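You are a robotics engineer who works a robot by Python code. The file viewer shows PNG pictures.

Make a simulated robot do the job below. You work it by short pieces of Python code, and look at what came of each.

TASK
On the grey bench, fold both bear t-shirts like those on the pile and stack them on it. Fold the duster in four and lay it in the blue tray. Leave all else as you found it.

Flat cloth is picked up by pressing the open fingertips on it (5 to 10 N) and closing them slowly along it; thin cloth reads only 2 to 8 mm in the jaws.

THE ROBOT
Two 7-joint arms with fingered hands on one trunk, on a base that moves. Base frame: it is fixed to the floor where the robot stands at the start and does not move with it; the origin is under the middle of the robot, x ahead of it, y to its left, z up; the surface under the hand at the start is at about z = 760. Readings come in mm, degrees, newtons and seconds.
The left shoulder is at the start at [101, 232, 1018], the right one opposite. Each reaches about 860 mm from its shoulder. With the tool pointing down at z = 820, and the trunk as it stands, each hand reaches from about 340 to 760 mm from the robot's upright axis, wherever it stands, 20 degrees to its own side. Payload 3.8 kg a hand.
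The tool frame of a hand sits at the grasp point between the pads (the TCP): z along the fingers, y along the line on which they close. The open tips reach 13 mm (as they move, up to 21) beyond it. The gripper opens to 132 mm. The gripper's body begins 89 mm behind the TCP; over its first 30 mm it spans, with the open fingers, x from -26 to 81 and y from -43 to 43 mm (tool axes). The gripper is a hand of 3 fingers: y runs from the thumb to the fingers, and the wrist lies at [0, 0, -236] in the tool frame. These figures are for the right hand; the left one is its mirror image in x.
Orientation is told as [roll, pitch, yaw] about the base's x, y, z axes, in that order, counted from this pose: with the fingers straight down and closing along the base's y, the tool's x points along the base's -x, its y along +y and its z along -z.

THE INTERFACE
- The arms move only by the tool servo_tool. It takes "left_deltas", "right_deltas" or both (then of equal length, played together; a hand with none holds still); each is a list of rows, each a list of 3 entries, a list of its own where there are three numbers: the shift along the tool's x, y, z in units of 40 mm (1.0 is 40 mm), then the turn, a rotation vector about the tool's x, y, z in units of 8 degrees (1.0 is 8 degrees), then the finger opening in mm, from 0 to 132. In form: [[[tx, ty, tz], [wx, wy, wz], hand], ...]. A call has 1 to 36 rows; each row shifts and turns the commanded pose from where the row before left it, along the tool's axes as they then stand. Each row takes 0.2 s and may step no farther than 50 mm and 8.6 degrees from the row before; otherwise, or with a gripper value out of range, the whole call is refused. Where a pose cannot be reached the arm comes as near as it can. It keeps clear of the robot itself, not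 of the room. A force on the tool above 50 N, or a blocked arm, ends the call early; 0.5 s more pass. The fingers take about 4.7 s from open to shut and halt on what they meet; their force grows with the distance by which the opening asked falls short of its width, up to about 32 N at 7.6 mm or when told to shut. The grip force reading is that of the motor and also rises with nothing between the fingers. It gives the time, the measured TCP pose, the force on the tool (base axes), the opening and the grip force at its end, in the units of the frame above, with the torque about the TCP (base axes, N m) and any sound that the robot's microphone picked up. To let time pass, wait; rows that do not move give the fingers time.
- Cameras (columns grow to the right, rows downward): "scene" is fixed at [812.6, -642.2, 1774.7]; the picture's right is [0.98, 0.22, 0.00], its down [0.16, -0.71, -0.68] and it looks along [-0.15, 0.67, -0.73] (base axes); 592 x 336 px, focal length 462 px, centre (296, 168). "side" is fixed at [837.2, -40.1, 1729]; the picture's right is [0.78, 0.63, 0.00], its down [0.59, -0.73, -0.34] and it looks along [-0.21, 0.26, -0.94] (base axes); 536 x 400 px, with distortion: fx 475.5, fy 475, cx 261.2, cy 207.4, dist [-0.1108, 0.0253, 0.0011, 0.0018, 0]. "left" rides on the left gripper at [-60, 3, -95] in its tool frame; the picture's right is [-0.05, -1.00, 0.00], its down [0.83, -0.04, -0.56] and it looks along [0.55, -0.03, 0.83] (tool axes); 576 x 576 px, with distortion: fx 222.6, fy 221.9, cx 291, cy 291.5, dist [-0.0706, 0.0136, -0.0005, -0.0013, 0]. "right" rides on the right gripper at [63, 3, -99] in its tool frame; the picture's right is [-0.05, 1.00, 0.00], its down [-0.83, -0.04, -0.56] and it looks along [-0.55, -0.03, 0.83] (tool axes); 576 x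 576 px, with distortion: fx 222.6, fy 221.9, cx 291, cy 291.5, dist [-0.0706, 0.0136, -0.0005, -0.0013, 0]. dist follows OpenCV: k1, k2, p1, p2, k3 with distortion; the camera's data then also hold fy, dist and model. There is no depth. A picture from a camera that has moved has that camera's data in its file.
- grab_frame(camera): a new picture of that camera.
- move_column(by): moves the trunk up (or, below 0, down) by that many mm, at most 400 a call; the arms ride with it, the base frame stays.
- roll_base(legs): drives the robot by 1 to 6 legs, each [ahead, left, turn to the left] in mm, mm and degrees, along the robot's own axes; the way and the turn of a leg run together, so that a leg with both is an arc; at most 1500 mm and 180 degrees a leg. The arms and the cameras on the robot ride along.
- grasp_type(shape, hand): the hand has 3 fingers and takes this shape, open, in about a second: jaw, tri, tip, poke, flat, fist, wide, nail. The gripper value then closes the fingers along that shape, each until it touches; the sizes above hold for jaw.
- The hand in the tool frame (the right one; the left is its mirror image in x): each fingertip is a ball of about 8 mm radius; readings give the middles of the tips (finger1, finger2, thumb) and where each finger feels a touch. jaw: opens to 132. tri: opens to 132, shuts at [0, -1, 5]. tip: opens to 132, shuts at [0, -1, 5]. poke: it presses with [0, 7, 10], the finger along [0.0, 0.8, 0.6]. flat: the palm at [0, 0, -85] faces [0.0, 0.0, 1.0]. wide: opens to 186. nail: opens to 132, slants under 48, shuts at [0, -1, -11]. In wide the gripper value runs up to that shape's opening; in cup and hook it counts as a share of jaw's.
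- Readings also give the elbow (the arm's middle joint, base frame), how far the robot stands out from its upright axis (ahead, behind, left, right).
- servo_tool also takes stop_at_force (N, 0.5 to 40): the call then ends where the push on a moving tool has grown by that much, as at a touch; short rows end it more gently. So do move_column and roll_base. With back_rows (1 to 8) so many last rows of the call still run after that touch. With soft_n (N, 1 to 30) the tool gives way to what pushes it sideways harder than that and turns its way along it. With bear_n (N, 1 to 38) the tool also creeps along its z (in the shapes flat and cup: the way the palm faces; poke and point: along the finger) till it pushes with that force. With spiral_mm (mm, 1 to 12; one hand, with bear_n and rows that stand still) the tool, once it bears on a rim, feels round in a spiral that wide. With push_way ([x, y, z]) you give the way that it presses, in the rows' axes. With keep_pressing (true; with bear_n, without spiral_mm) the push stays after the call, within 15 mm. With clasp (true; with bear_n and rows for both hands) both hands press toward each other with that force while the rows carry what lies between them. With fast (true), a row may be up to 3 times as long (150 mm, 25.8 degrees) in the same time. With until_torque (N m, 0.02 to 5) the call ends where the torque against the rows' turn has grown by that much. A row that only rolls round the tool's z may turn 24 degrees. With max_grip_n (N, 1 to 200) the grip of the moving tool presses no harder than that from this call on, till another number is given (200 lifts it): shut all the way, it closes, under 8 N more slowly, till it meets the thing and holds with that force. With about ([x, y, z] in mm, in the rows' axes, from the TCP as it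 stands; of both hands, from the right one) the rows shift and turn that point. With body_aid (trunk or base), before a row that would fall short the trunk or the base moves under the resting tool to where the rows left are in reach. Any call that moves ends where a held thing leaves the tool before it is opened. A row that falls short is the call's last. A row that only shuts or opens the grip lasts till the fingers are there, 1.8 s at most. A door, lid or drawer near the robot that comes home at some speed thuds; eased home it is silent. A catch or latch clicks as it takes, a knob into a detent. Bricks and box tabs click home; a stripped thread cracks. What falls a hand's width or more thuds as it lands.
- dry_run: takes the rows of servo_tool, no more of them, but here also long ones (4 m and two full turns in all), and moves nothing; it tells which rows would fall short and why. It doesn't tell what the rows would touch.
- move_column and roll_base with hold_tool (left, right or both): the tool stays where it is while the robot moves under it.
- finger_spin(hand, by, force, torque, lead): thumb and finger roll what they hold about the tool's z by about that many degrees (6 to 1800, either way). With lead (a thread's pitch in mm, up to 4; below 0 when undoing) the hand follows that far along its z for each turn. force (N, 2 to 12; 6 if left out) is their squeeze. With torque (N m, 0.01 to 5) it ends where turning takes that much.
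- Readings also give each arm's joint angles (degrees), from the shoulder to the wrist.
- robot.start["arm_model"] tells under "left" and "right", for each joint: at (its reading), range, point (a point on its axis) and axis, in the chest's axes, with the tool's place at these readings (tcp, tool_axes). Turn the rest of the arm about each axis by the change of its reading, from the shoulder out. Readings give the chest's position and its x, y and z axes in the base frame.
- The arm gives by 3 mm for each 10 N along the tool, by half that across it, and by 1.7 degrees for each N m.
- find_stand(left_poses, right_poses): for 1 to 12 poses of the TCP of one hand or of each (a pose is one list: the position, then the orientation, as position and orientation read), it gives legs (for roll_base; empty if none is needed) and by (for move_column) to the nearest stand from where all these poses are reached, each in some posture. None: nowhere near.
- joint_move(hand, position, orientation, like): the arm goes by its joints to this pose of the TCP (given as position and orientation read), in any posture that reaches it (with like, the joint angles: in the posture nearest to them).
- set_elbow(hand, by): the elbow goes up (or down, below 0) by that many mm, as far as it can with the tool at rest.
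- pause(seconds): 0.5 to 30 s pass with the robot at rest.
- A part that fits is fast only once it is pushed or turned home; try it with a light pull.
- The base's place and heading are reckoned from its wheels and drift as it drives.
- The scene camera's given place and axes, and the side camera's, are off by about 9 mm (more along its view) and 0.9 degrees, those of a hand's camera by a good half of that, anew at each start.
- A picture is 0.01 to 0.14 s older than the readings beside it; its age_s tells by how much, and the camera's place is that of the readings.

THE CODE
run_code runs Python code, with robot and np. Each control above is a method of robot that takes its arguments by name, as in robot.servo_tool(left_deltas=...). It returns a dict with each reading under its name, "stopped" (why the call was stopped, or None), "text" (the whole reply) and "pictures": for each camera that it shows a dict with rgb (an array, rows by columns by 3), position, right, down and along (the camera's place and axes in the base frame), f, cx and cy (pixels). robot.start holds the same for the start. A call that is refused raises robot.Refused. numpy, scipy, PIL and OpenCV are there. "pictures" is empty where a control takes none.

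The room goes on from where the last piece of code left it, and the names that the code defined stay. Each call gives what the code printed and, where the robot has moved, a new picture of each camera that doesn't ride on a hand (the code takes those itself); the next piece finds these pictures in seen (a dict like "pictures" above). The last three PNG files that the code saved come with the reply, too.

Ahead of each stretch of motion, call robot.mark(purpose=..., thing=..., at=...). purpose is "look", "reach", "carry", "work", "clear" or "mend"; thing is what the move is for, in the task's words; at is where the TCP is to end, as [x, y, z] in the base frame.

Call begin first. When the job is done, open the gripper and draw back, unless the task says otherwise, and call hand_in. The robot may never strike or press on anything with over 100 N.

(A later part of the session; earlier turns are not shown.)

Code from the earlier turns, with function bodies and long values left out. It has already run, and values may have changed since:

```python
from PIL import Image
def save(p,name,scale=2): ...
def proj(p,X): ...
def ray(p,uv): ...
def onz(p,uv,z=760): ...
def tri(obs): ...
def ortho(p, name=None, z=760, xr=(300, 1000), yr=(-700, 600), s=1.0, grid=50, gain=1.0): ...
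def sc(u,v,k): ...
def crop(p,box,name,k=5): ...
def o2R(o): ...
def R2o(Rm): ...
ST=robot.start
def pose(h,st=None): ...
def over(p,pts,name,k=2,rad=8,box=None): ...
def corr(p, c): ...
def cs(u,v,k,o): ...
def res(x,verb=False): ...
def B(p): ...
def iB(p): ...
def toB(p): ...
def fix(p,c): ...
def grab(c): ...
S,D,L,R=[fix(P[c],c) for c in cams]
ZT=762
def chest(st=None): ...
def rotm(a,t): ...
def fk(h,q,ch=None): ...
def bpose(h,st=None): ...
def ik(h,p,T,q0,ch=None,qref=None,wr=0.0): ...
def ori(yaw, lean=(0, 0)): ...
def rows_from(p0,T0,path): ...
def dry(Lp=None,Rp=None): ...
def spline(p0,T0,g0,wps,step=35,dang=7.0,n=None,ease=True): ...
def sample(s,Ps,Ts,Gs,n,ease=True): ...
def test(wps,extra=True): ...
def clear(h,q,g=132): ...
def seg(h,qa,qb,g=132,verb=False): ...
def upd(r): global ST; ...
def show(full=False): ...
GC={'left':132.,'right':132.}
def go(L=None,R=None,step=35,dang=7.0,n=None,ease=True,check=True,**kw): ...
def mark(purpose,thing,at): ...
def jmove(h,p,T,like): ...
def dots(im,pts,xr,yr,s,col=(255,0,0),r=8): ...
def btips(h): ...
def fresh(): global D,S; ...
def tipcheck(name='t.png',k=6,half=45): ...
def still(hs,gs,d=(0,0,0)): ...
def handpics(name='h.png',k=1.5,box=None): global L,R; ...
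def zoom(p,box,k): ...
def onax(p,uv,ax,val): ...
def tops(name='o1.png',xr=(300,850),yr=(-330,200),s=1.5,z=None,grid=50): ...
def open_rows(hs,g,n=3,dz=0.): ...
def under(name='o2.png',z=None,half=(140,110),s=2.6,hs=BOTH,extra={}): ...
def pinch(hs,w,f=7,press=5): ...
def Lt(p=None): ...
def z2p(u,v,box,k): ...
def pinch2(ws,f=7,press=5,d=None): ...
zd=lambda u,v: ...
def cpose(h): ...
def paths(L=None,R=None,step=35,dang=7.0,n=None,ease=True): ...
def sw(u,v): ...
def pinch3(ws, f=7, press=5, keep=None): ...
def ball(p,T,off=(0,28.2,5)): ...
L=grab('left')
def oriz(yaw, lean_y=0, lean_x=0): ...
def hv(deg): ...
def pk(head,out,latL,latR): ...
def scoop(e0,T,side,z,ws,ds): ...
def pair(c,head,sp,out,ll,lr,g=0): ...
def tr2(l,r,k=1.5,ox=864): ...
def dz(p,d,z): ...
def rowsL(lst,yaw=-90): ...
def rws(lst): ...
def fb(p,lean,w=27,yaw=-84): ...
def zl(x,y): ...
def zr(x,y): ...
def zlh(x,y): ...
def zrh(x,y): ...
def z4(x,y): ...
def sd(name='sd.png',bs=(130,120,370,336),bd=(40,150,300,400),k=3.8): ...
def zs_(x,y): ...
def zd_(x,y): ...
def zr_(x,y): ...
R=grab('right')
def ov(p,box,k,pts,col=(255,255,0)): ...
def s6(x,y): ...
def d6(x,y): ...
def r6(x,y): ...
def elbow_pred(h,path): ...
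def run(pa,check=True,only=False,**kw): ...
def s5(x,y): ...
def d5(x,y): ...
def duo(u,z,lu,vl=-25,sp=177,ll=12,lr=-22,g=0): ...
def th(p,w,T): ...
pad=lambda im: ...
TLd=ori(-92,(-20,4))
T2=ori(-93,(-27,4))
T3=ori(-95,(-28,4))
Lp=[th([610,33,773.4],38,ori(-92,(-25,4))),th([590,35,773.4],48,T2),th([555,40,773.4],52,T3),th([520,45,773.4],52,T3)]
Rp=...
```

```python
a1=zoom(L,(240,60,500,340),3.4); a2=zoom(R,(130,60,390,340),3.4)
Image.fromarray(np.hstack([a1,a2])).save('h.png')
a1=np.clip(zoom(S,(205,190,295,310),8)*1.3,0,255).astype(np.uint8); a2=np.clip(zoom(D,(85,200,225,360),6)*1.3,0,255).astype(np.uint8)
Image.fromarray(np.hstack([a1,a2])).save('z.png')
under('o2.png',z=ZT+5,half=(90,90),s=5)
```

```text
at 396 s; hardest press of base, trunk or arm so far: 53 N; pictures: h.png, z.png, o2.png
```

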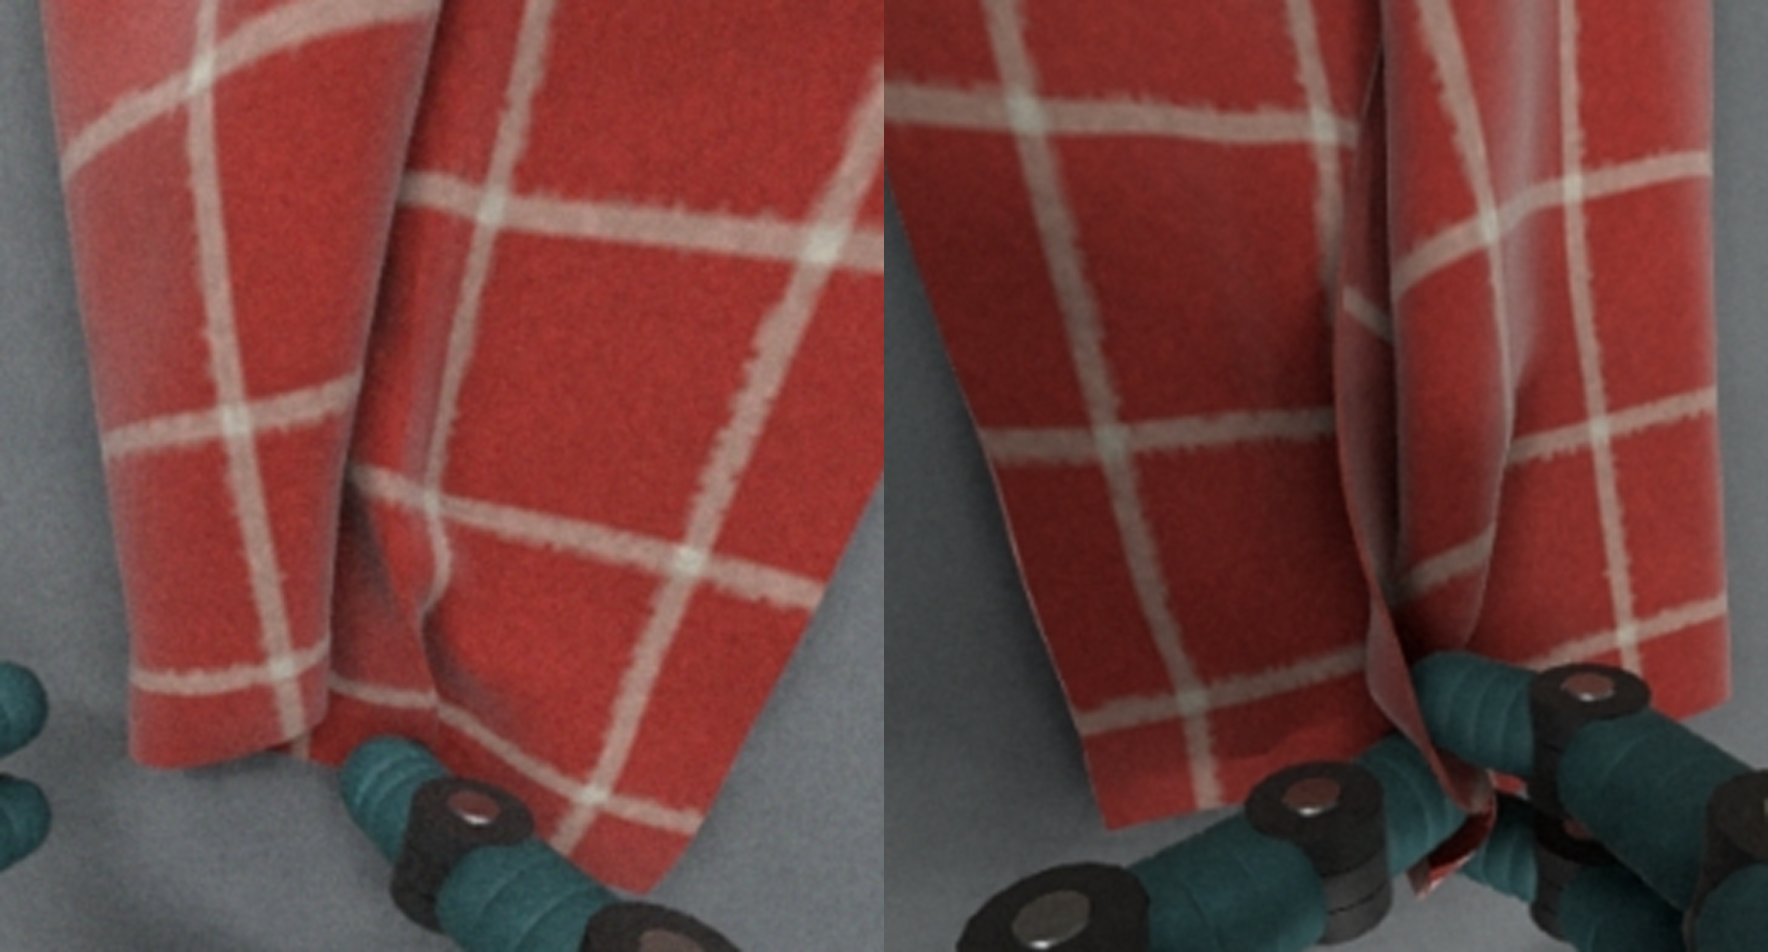

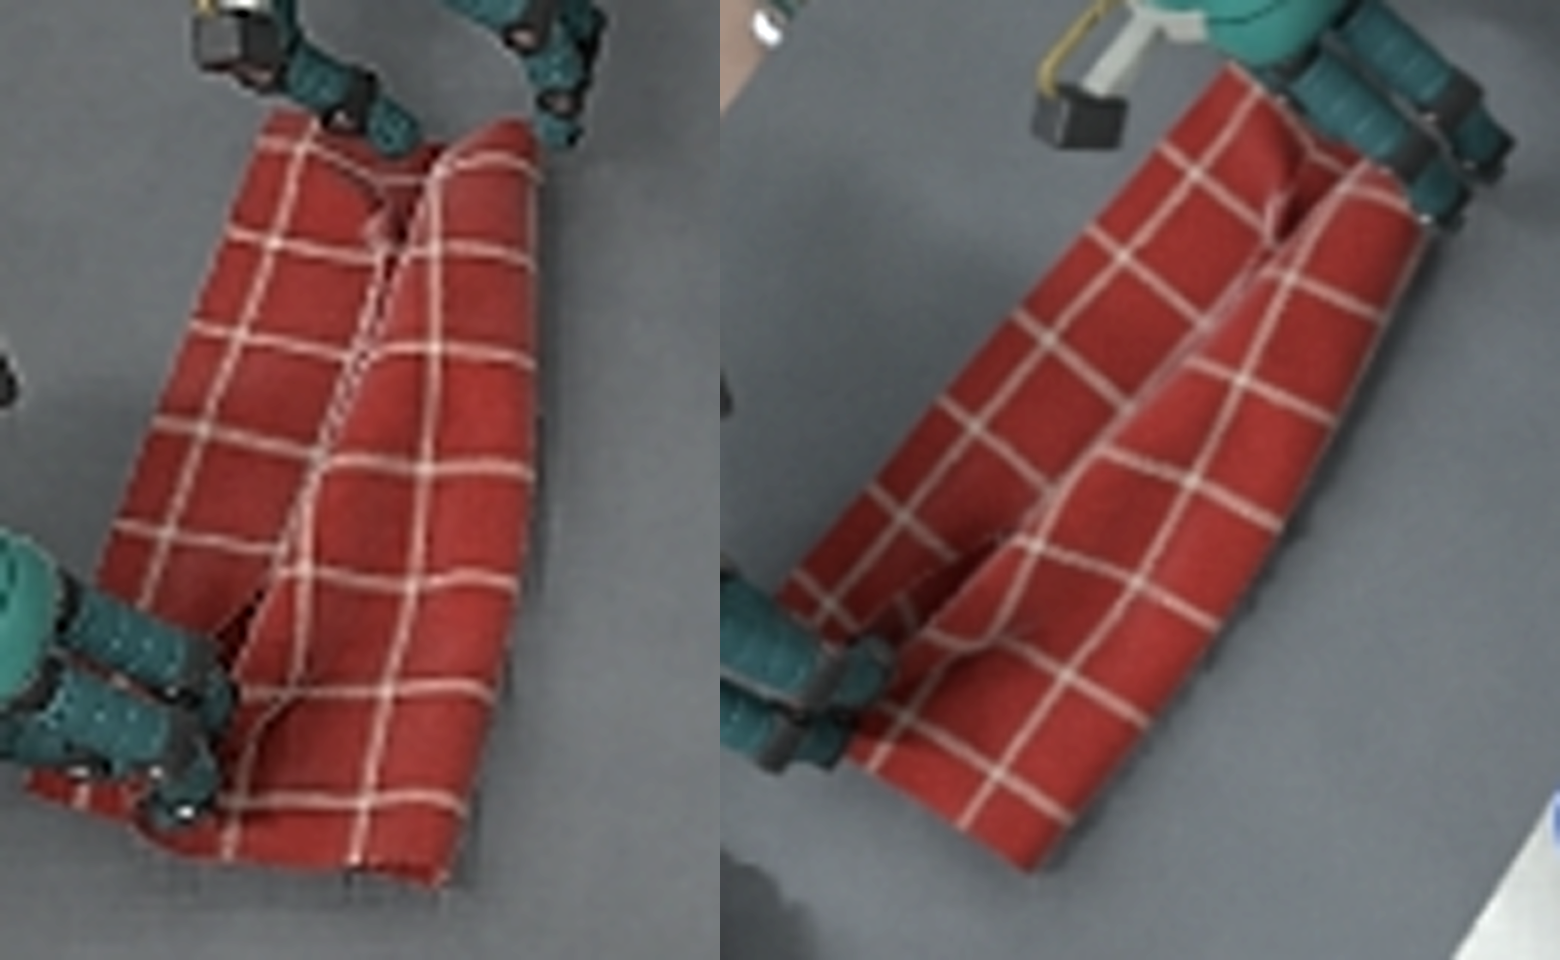

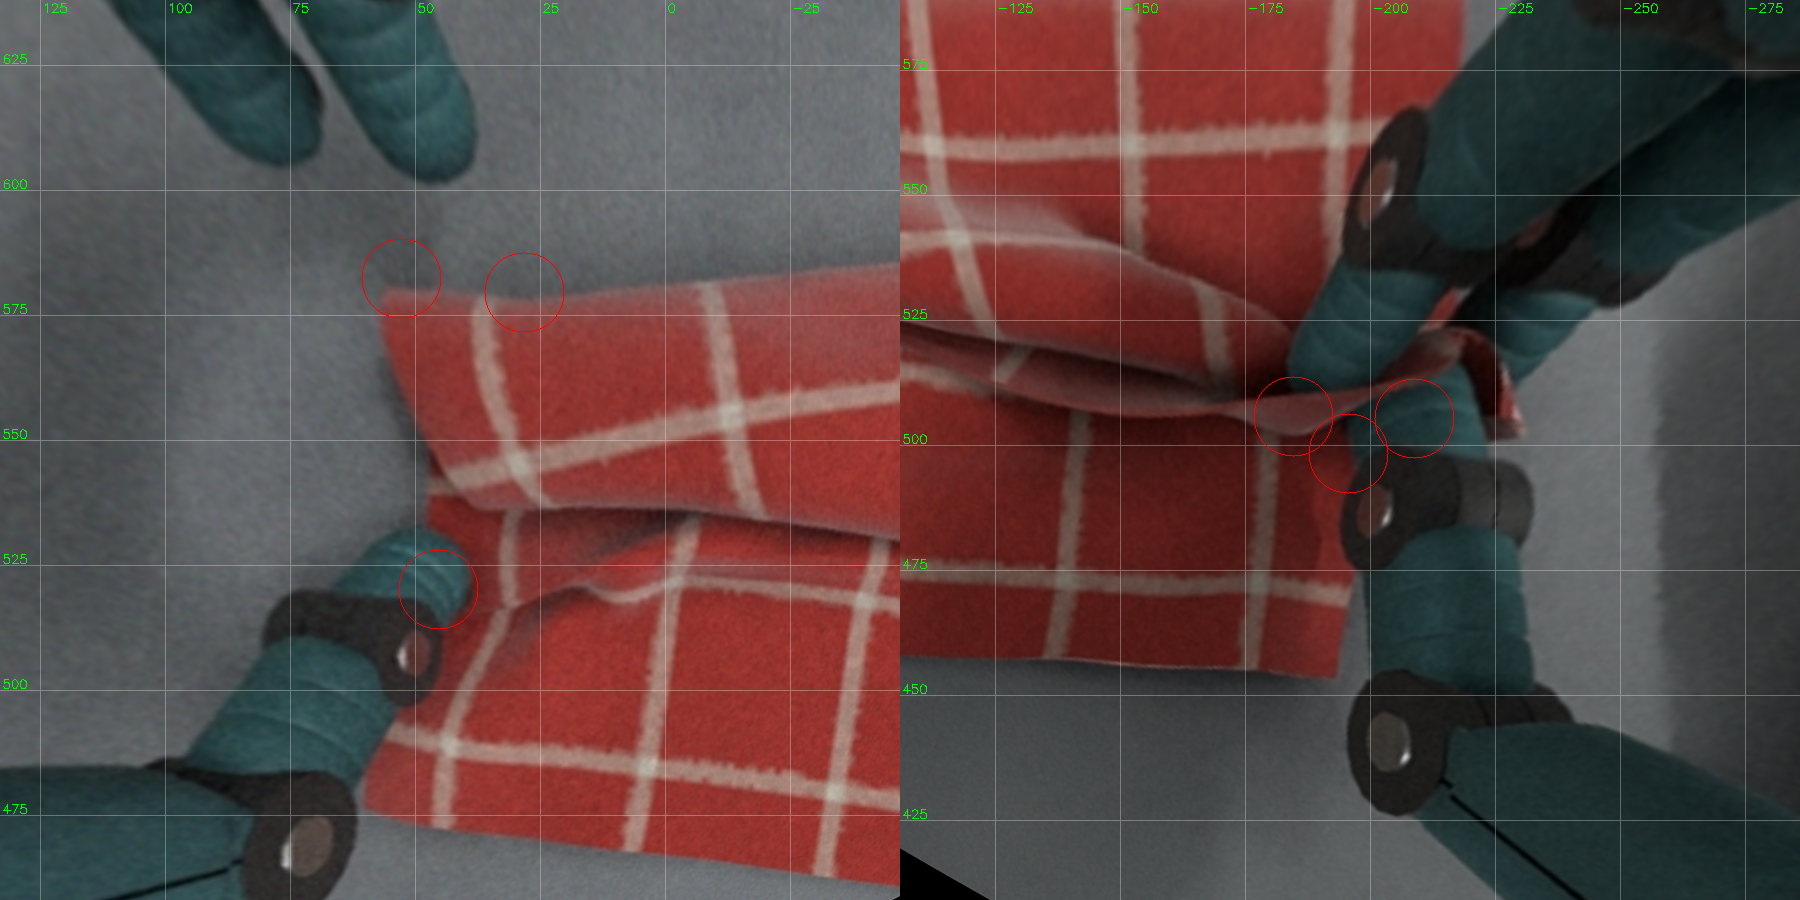

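```python
Lp=[th([520,45,773.4],w_,T3) for w_ in (57,62,67,72,77,82,87,88)]
Rw=[([492,-186,800],ori(-97,(-26,-8)),0),([478,-176,822],ori(-98,(-18,-8)),0)]
pa={'left':Lp,'right':spline(*cpose('right'),GC['right'],Rw,20,7,len(Lp),True)}
mark('mend','duster',Rw[-1][0])
r=run(pa)
show(); print(btips('left').round(1), ST.get('left_touch'))
handpics('h.png',1.5); fresh()
a1=np.clip(zoom(S,(205,190,295,310),8)*1.3,0,255).astype(np.uint8); a2=np.clip(zoom(D,(85,200,225,360),6)*1.3,0,255).astype(np.uint8)
Image.fromarray(np.hstack([a1,a2])).save('z.png')
```

```text
left [565.   41.5 803. ] yaw -94.9 lean [-27.7   3.9] open 89.0 gf 0.1 F [1.8 0.3 4.1] q [132.  63. -99. 119.  69. -69.  93.] el [ 417.  339. 1103.]
right [ 477.3 -175.1  822.3] yaw -99.7 lean [-18.2  -7.5] open 3.0 gf 31.5 F [ 0.9 -1.  -0.2] q [118.  73. -77. 126.  82. -73.  84.] el [ 287. -481. 1065.]
stopped None t 398.4 chest [54.0, 0.1, 1008.4]
[[612.5  26.1 823.2]
 [613.6  50.  822.8]
 [518.   45.  773. ]] [None, None, [4.5, -24.9, 13.1]]
at 398 s; hardest press of base, trunk or arm so far: 53 N; pictures: scene, side, h.png, z.png
```

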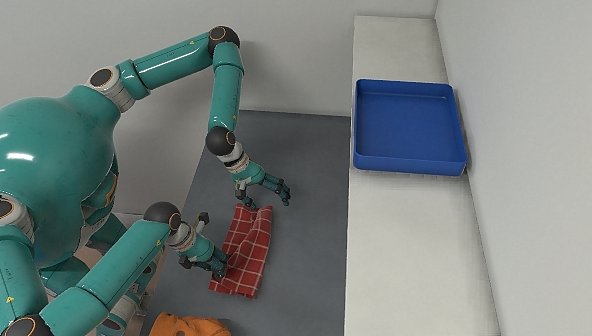

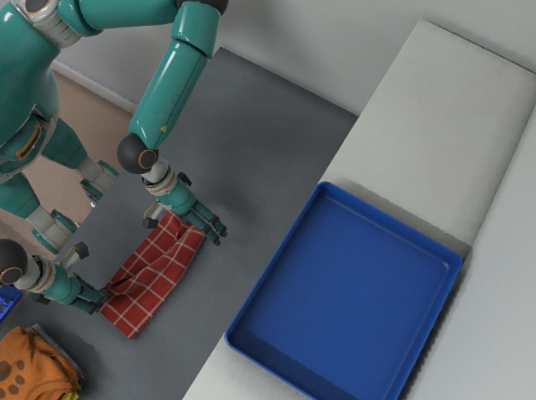

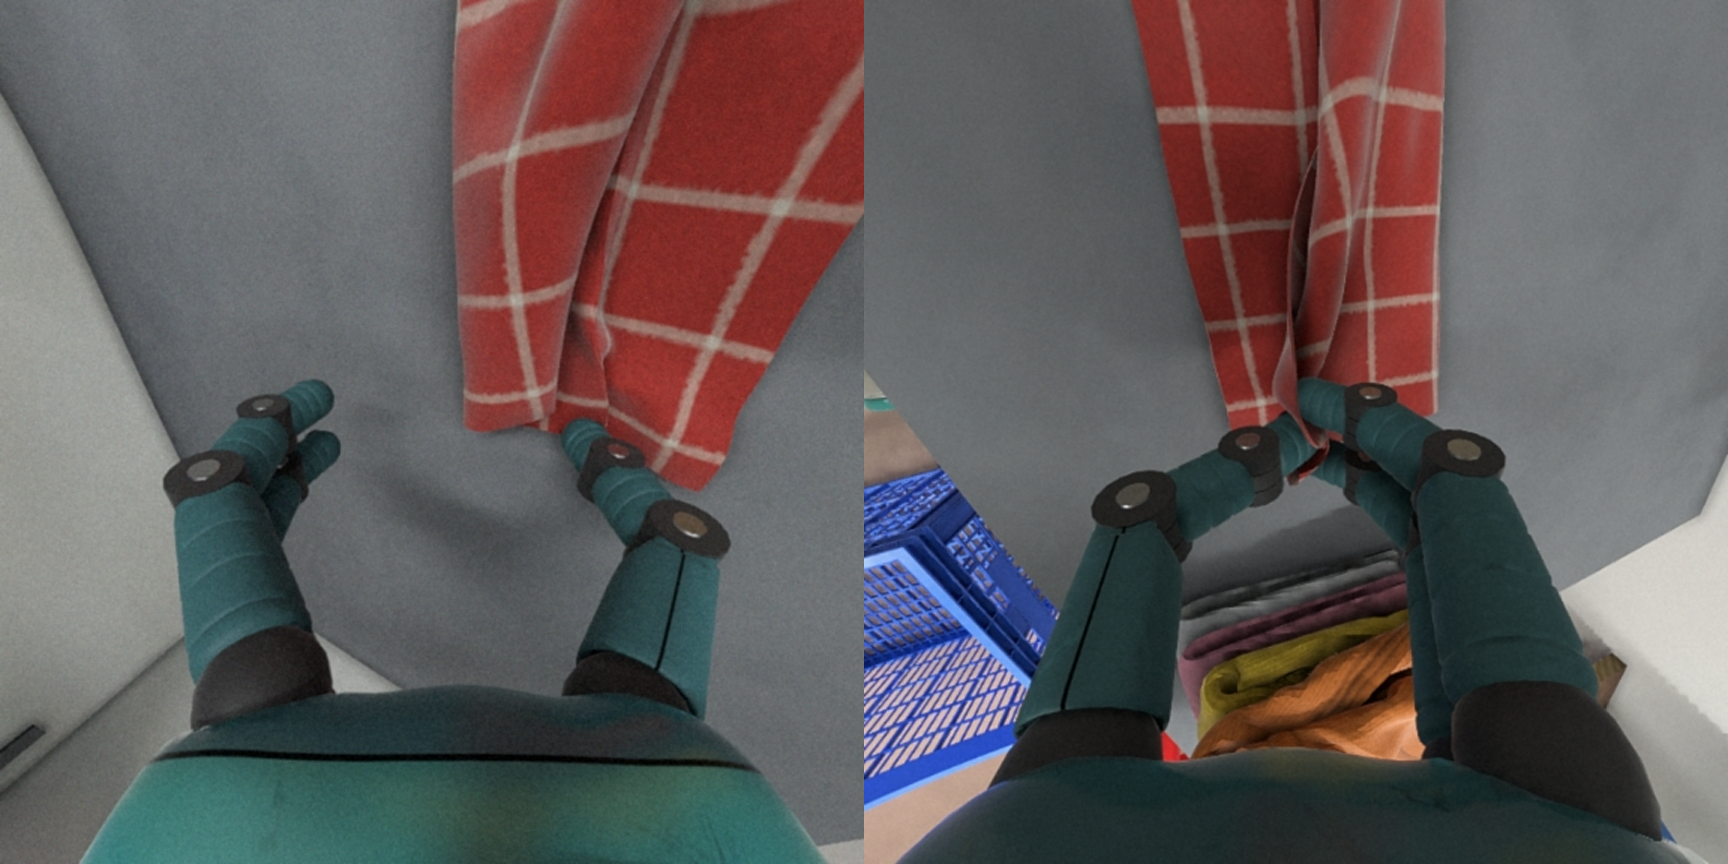

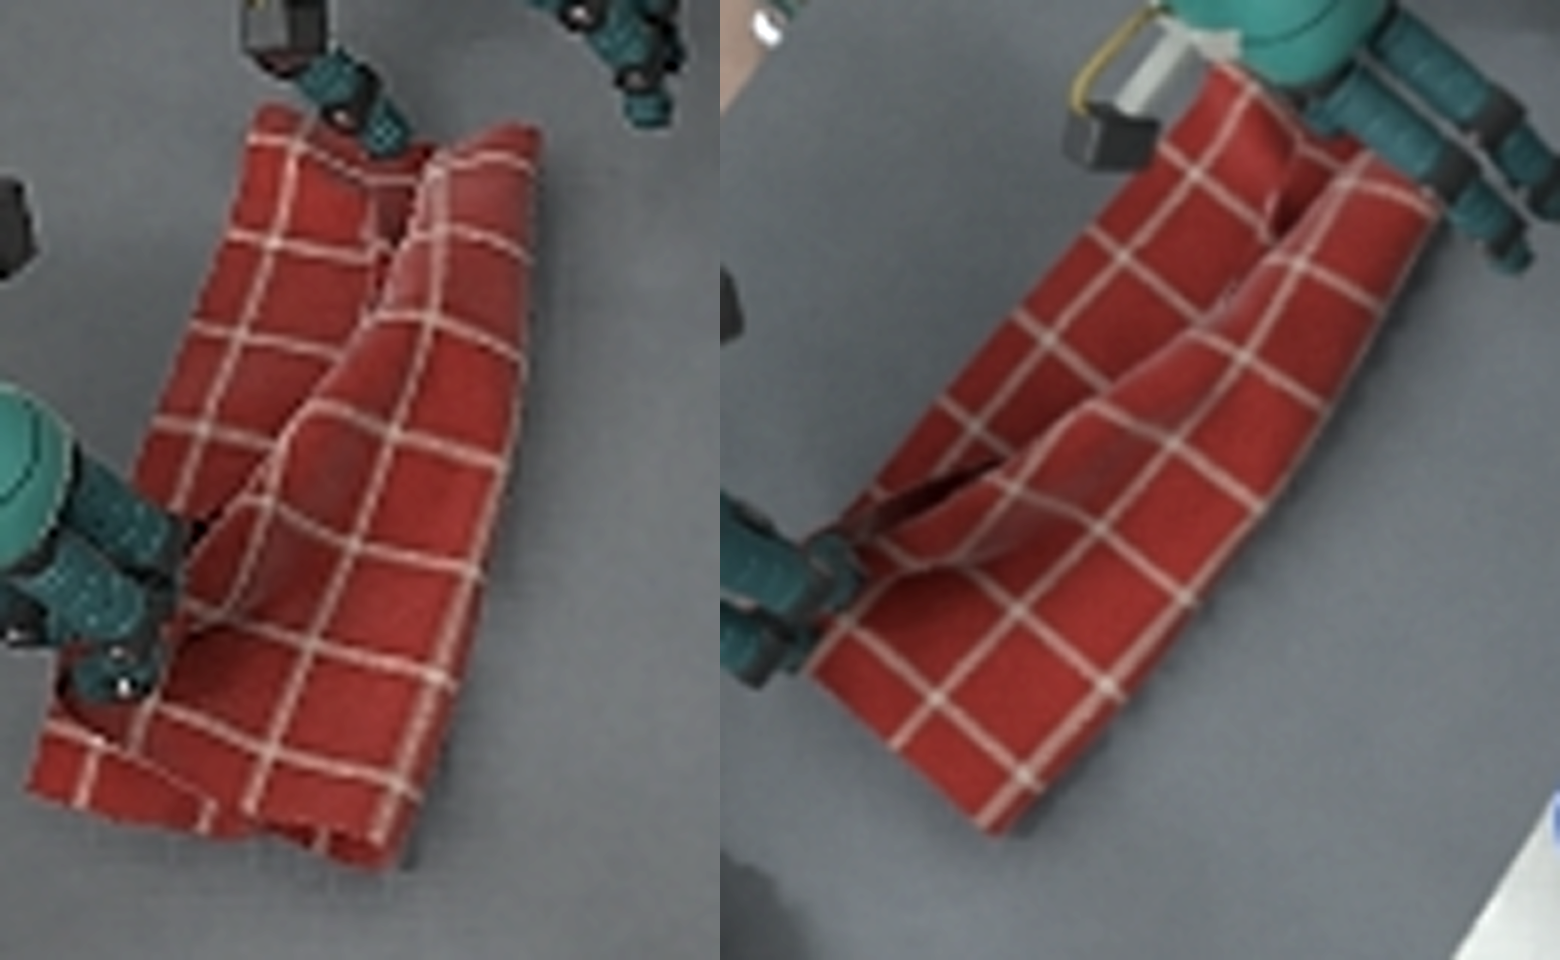

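```python
T4=ori(-95,(-25,4))
Lp=[th([519,44,786],88,T3),th([540,38,798],88,T4),th([558,35,790],88,T4),th([561,35,777],88,T4),th([580,33,776.5],88,T4),th([602,30,776],88,T4)]
Rp=[([479,-176,821],ori(-98,(-18,-8)),0),([488,-179,815],ori(-98,(-18,-8)),0),([498,-182,808],ori(-98,(-18,-8)),0),([505,-184,803],ori(-98,(-18,-8)),0),([522,-189,797],ori(-98,(-18,-8)),0),([545,-194,792],ori(-98,(-18,-8)),0)]
mark('mend','duster',Lp[-1][0])
r=go(L=Lp,R=Rp,step=10)
show(); print(btips('left').round(1), ST.get('left_touch'))
handpics('h.png',1.5); fresh()
def both(name='z.png',bs=(205,190,305,310),bd=(85,200,245,360)):
    a1=np.clip(zoom(S,bs,8)*1.3,0,255).astype(np.uint8); a2=np.clip(zoom(D,bd,6)*1.3,0,255).astype(np.uint8)
    H=max(a1.shape[0],a2.shape[0]); pad=lambda im:np.pad(im,((0,H-im.shape[0]),(0,0),(0,0)))
    Image.fromarray(np.hstack([pad(a1),pad(a2)])).save(name)
both(); tops('o1.png',xr=(400,800),yr=(-280,150),s=2.2)
```

```text
left [648.4  28.4 802.8] yaw -94.1 lean [-25.5   3.8] open 89.0 gf 0.1 F [0.  0.1 0.4] q [130.  57. -97.  98.  77. -65.  77.] el [ 430.  310. 1089.]
right [ 545.2 -194.3  792.3] yaw -99.8 lean [-18.2  -8. ] open 3.0 gf 31.9 F [ 0.8 -0.8 -0.2] q [115.  69. -79. 111.  82. -68.  72.] el [ 302. -472. 1046.]
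stopped None t 402.2 chest [54.1, 0.1, 1007.9]
[[696.8  13.5 821.2]
 [698.8  36.3 820.6]
 [601.4  31.6 775.6]] [None, None, [4.5, -24.9, 13.1]]
at 402 s; hardest press of base, trunk or arm so far: 53 N; pictures: scene, side, h.png, z.png, o1.png
```

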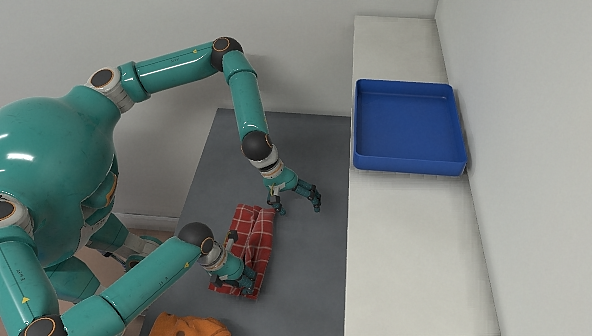

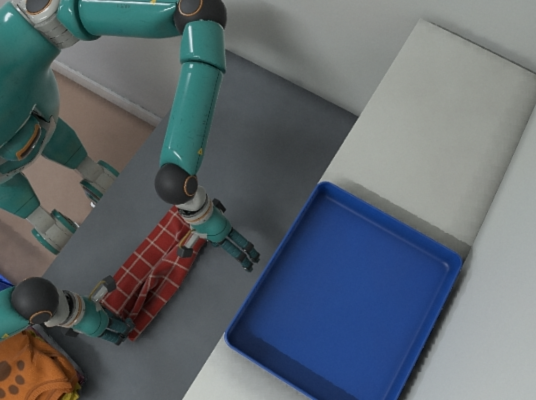

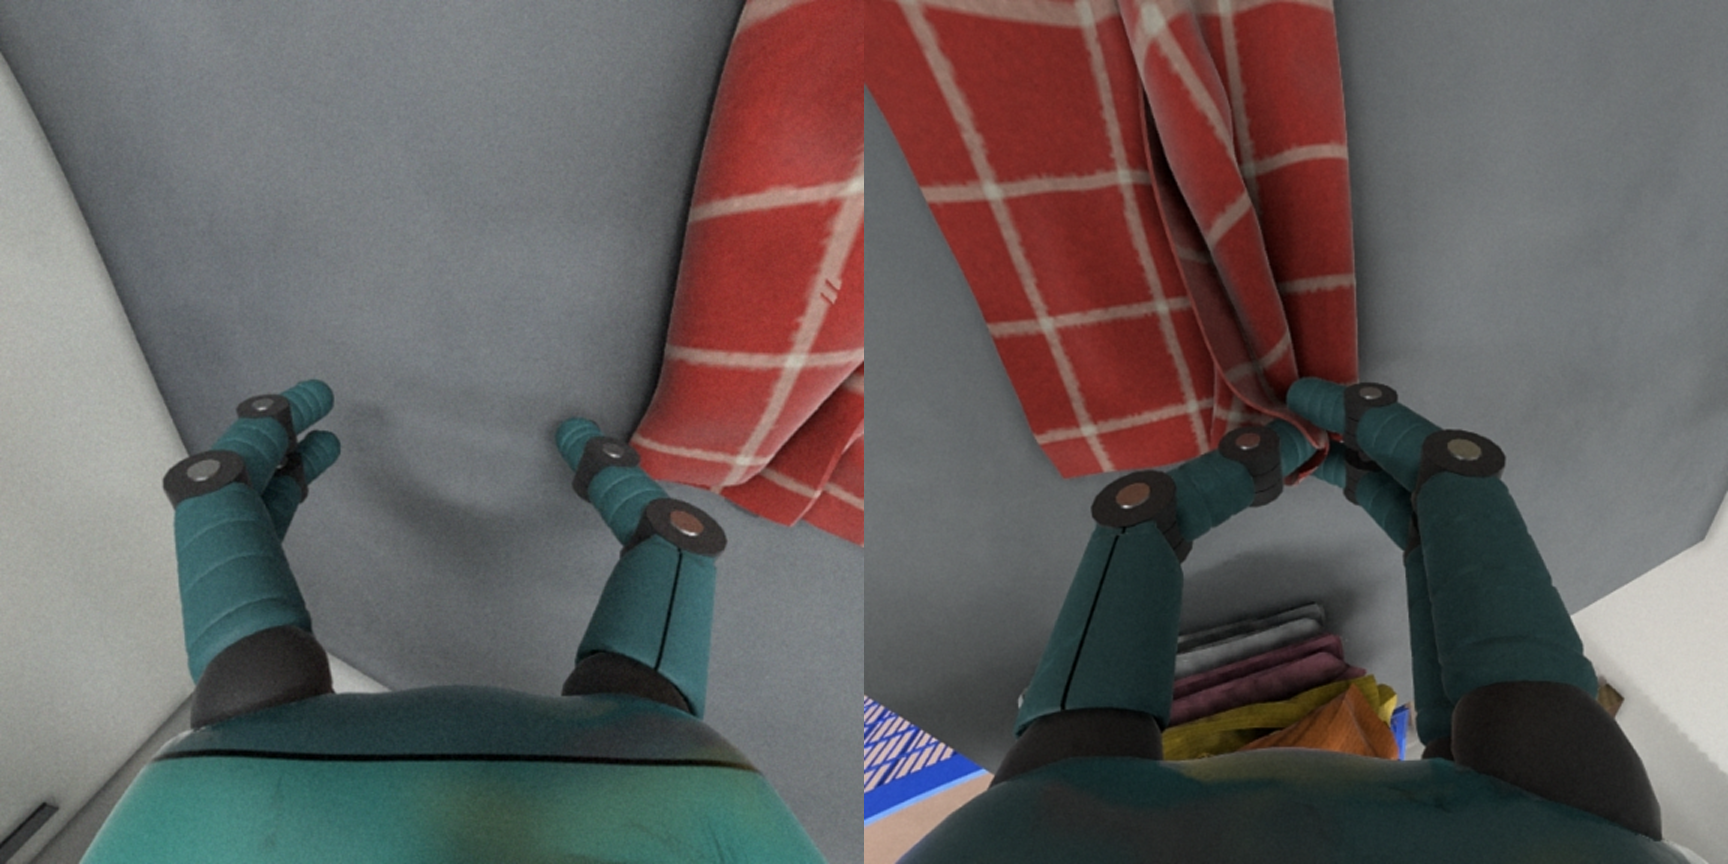

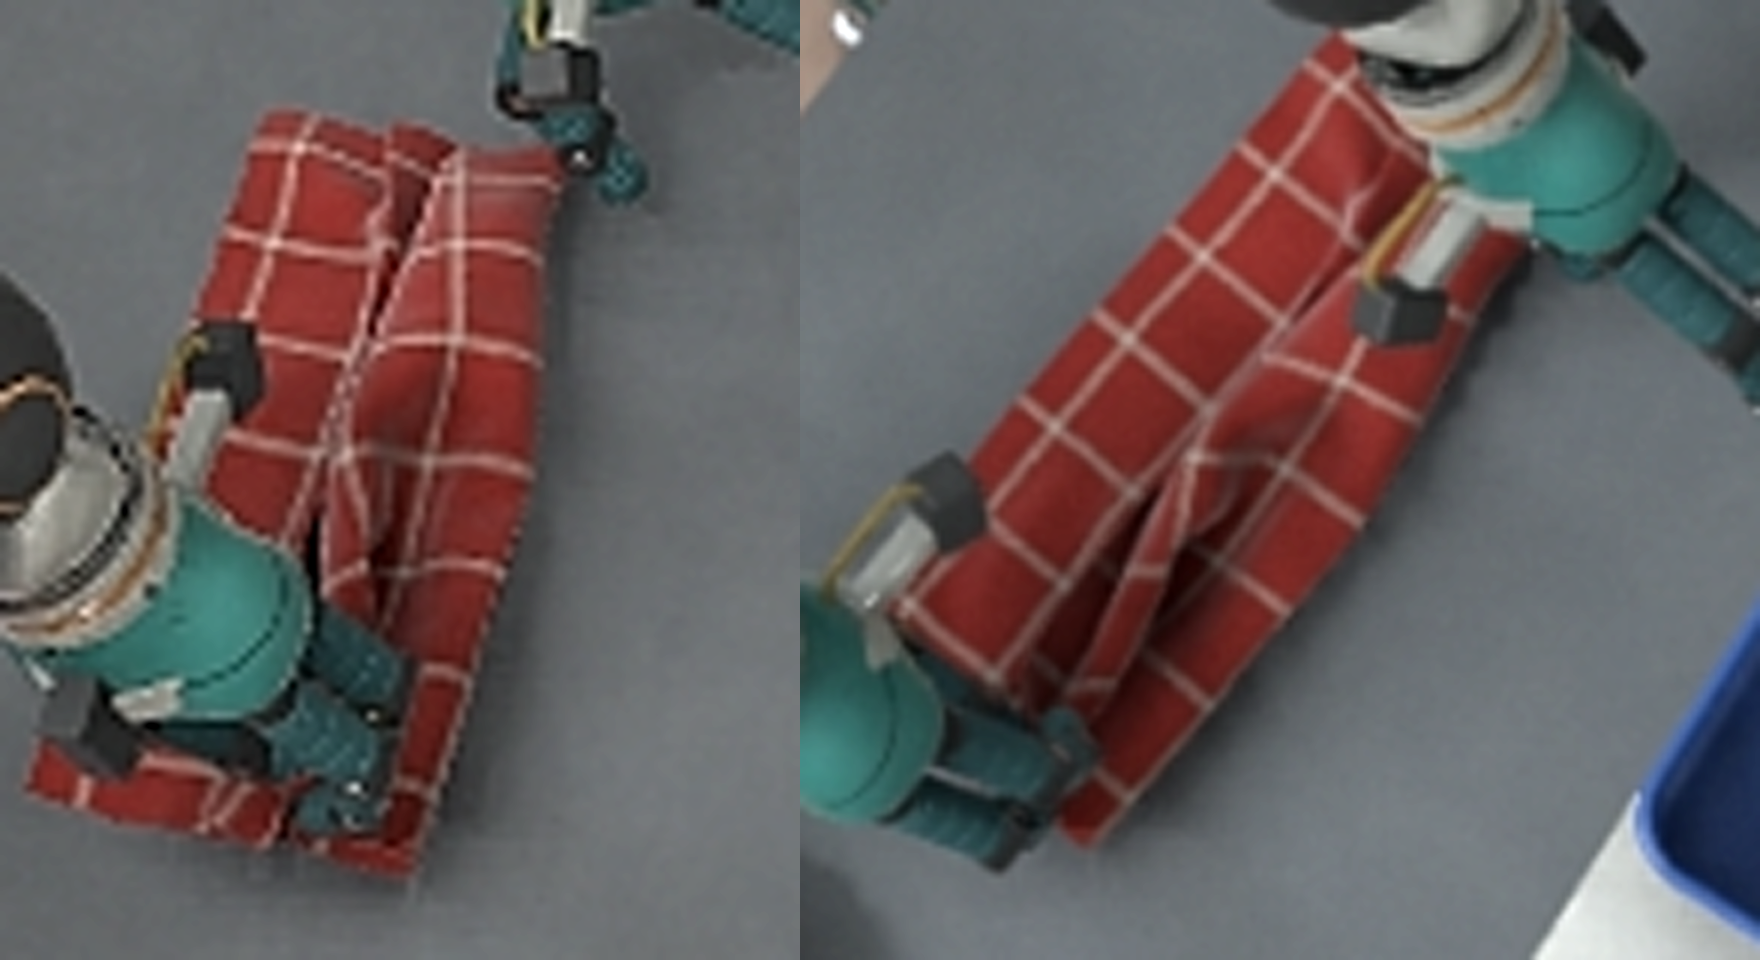

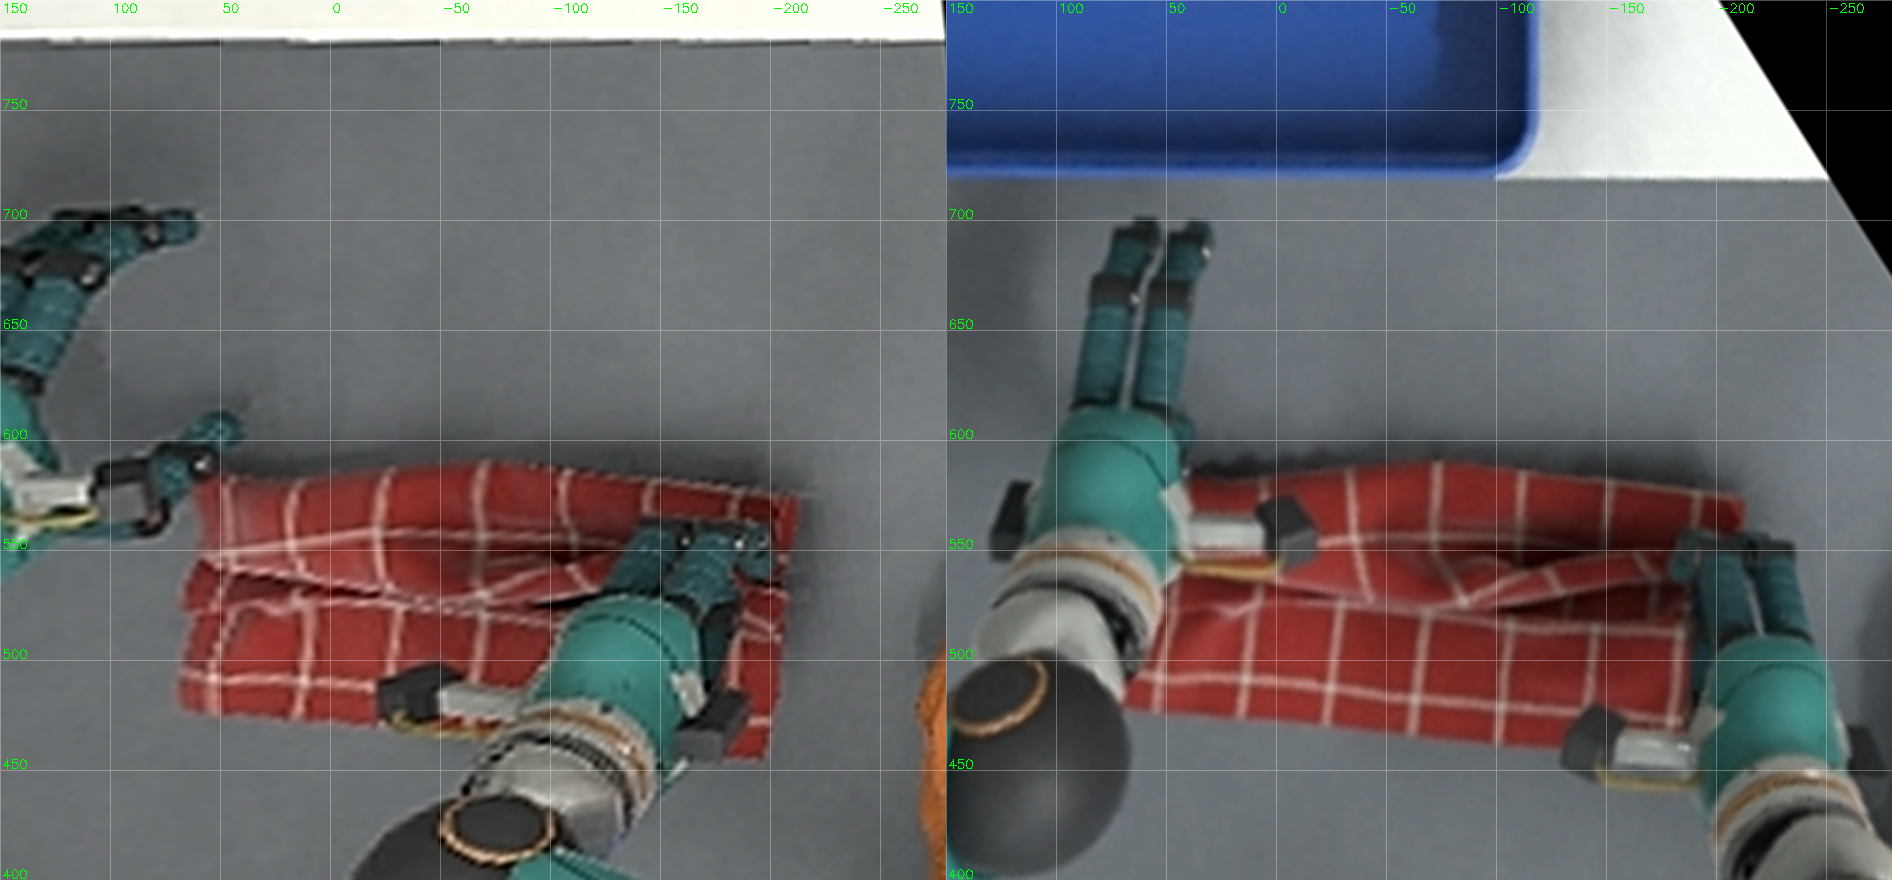

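```python
a1=zoom(L,(416,230,576,400),5.5); a2=np.clip(zoom(S,(230,195,290,235),15)*1.4,0,255).astype(np.uint8)
H=max(a1.shape[0],a2.shape[0]); pad=lambda im:np.pad(im,((0,H-im.shape[0]),(0,0),(0,0)))
Image.fromarray(np.hstack([pad(a1),pad(a2)])).save('z.png')
print(tri([(Lt(),np.array([530,350.])),(S,np.array([253.3,204.8]))]))
print(tri([(Lt(),np.array([495,307.])),(S,np.array([262,212.3]))]))
```

```text
(array([522.26767411,  63.93592123, 770.58124133]), [array([-0.2, -1.4]), array([-0. , -0.3])])
(array([549.56280898,  39.93830287, 772.14913508]), [array([-1.7, -2.7]), array([-0.3, -0.5])])
at 402 s; hardest press of base, trunk or arm so far: 53 N; pictures: z.png
```

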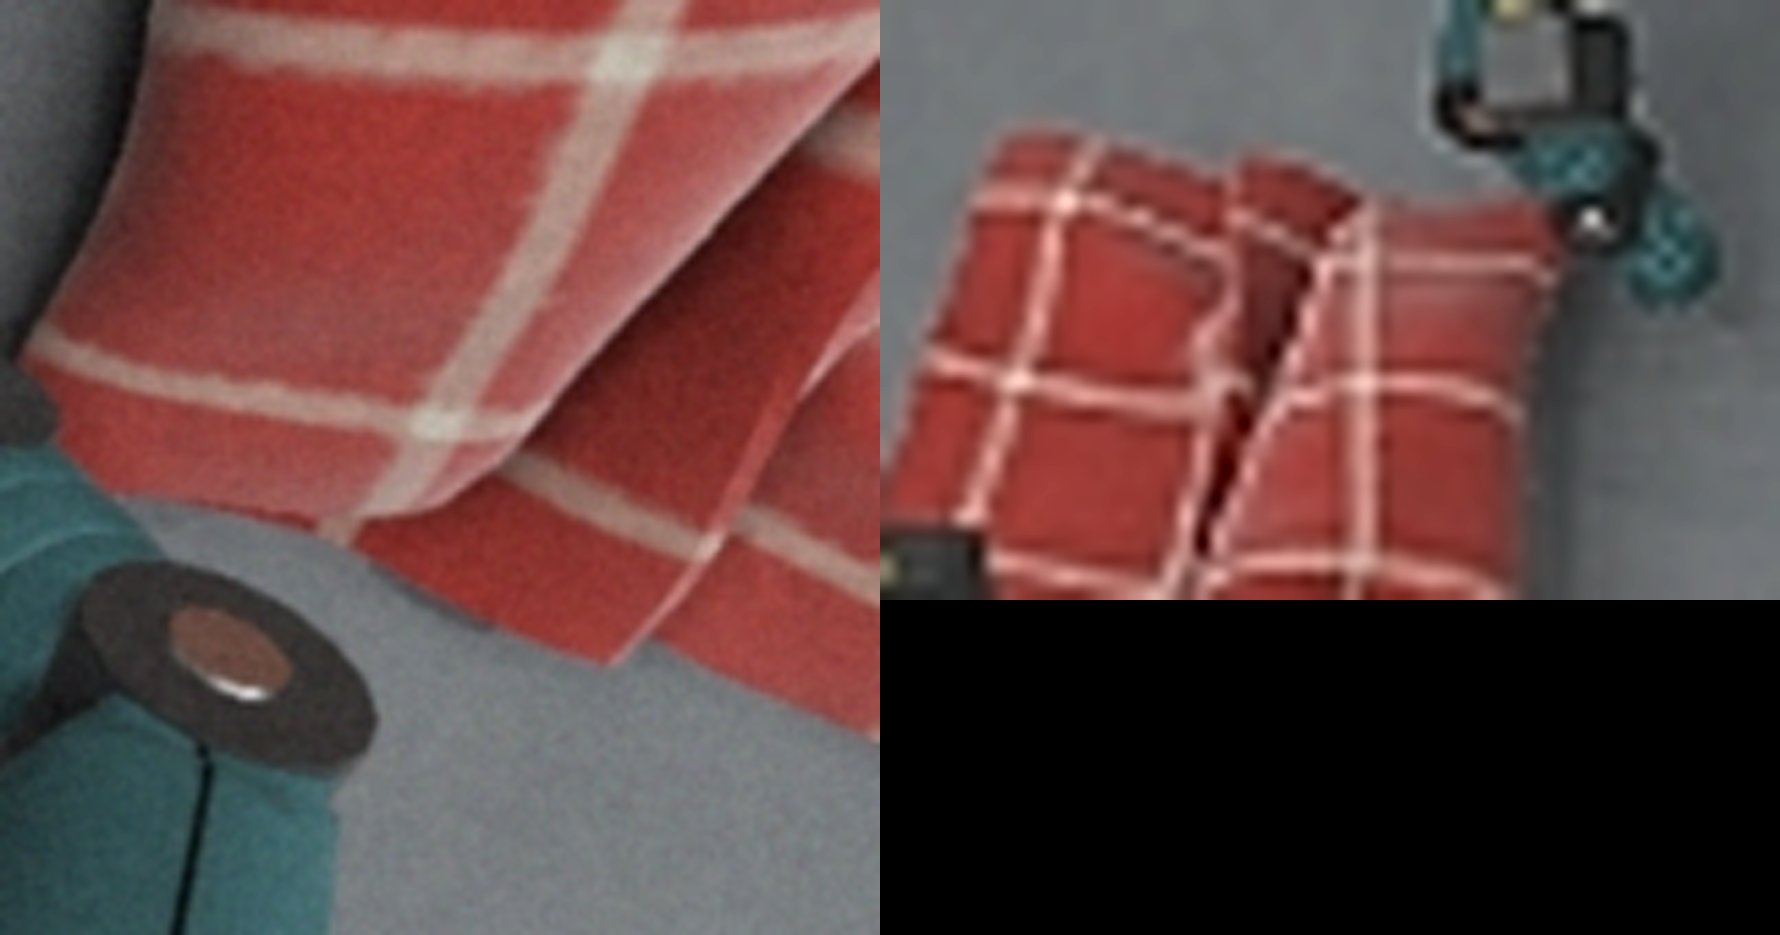

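```python
T5=ori(-95,(-20,4))
Lp=[th([597,31,797],80,T4),th([560,37,808],60,T5),th([500,45,798],36,T5),th([484,46,782],32,T5),th([483,46,771],32,T5)]
mark('mend','duster',Lp[-1][0])
r=go(L=Lp,step=16)
show(); print(btips('left').round(1), ST.get('left_touch'))
handpics('h.png',1.5); under('o2.png',z=ZT+3,half=(90,90),s=5)
```

```text
left [504.8  44.6 784.2] yaw -94.5 lean [-19.7   3.9] open 31.8 gf 0.1 F [0.1 0.4 2.1] q [132.  64. -98. 126.  75. -70.  96.] el [ 415.  344. 1100.]
right [ 545.1 -194.2  791.9] yaw -99.5 lean [-17.9  -8.1] open 3.0 gf 31.5 F [ 0.9 -0.8  0.1] q [115.  69. -79. 111.  82. -68.  72.] el [ 302. -471. 1046.]
stopped None t 405.1 chest [54.0, 0.2, 1008.0]
[[528.5  30.3 787.9]
 [528.9  53.7 787.2]
 [484.3  45.5 772.4]] [None, None, [4.5, -24.9, 13.1]]
at 405 s; hardest press of base, trunk or arm so far: 53 N; pictures: scene, side, h.png, o2.png
```

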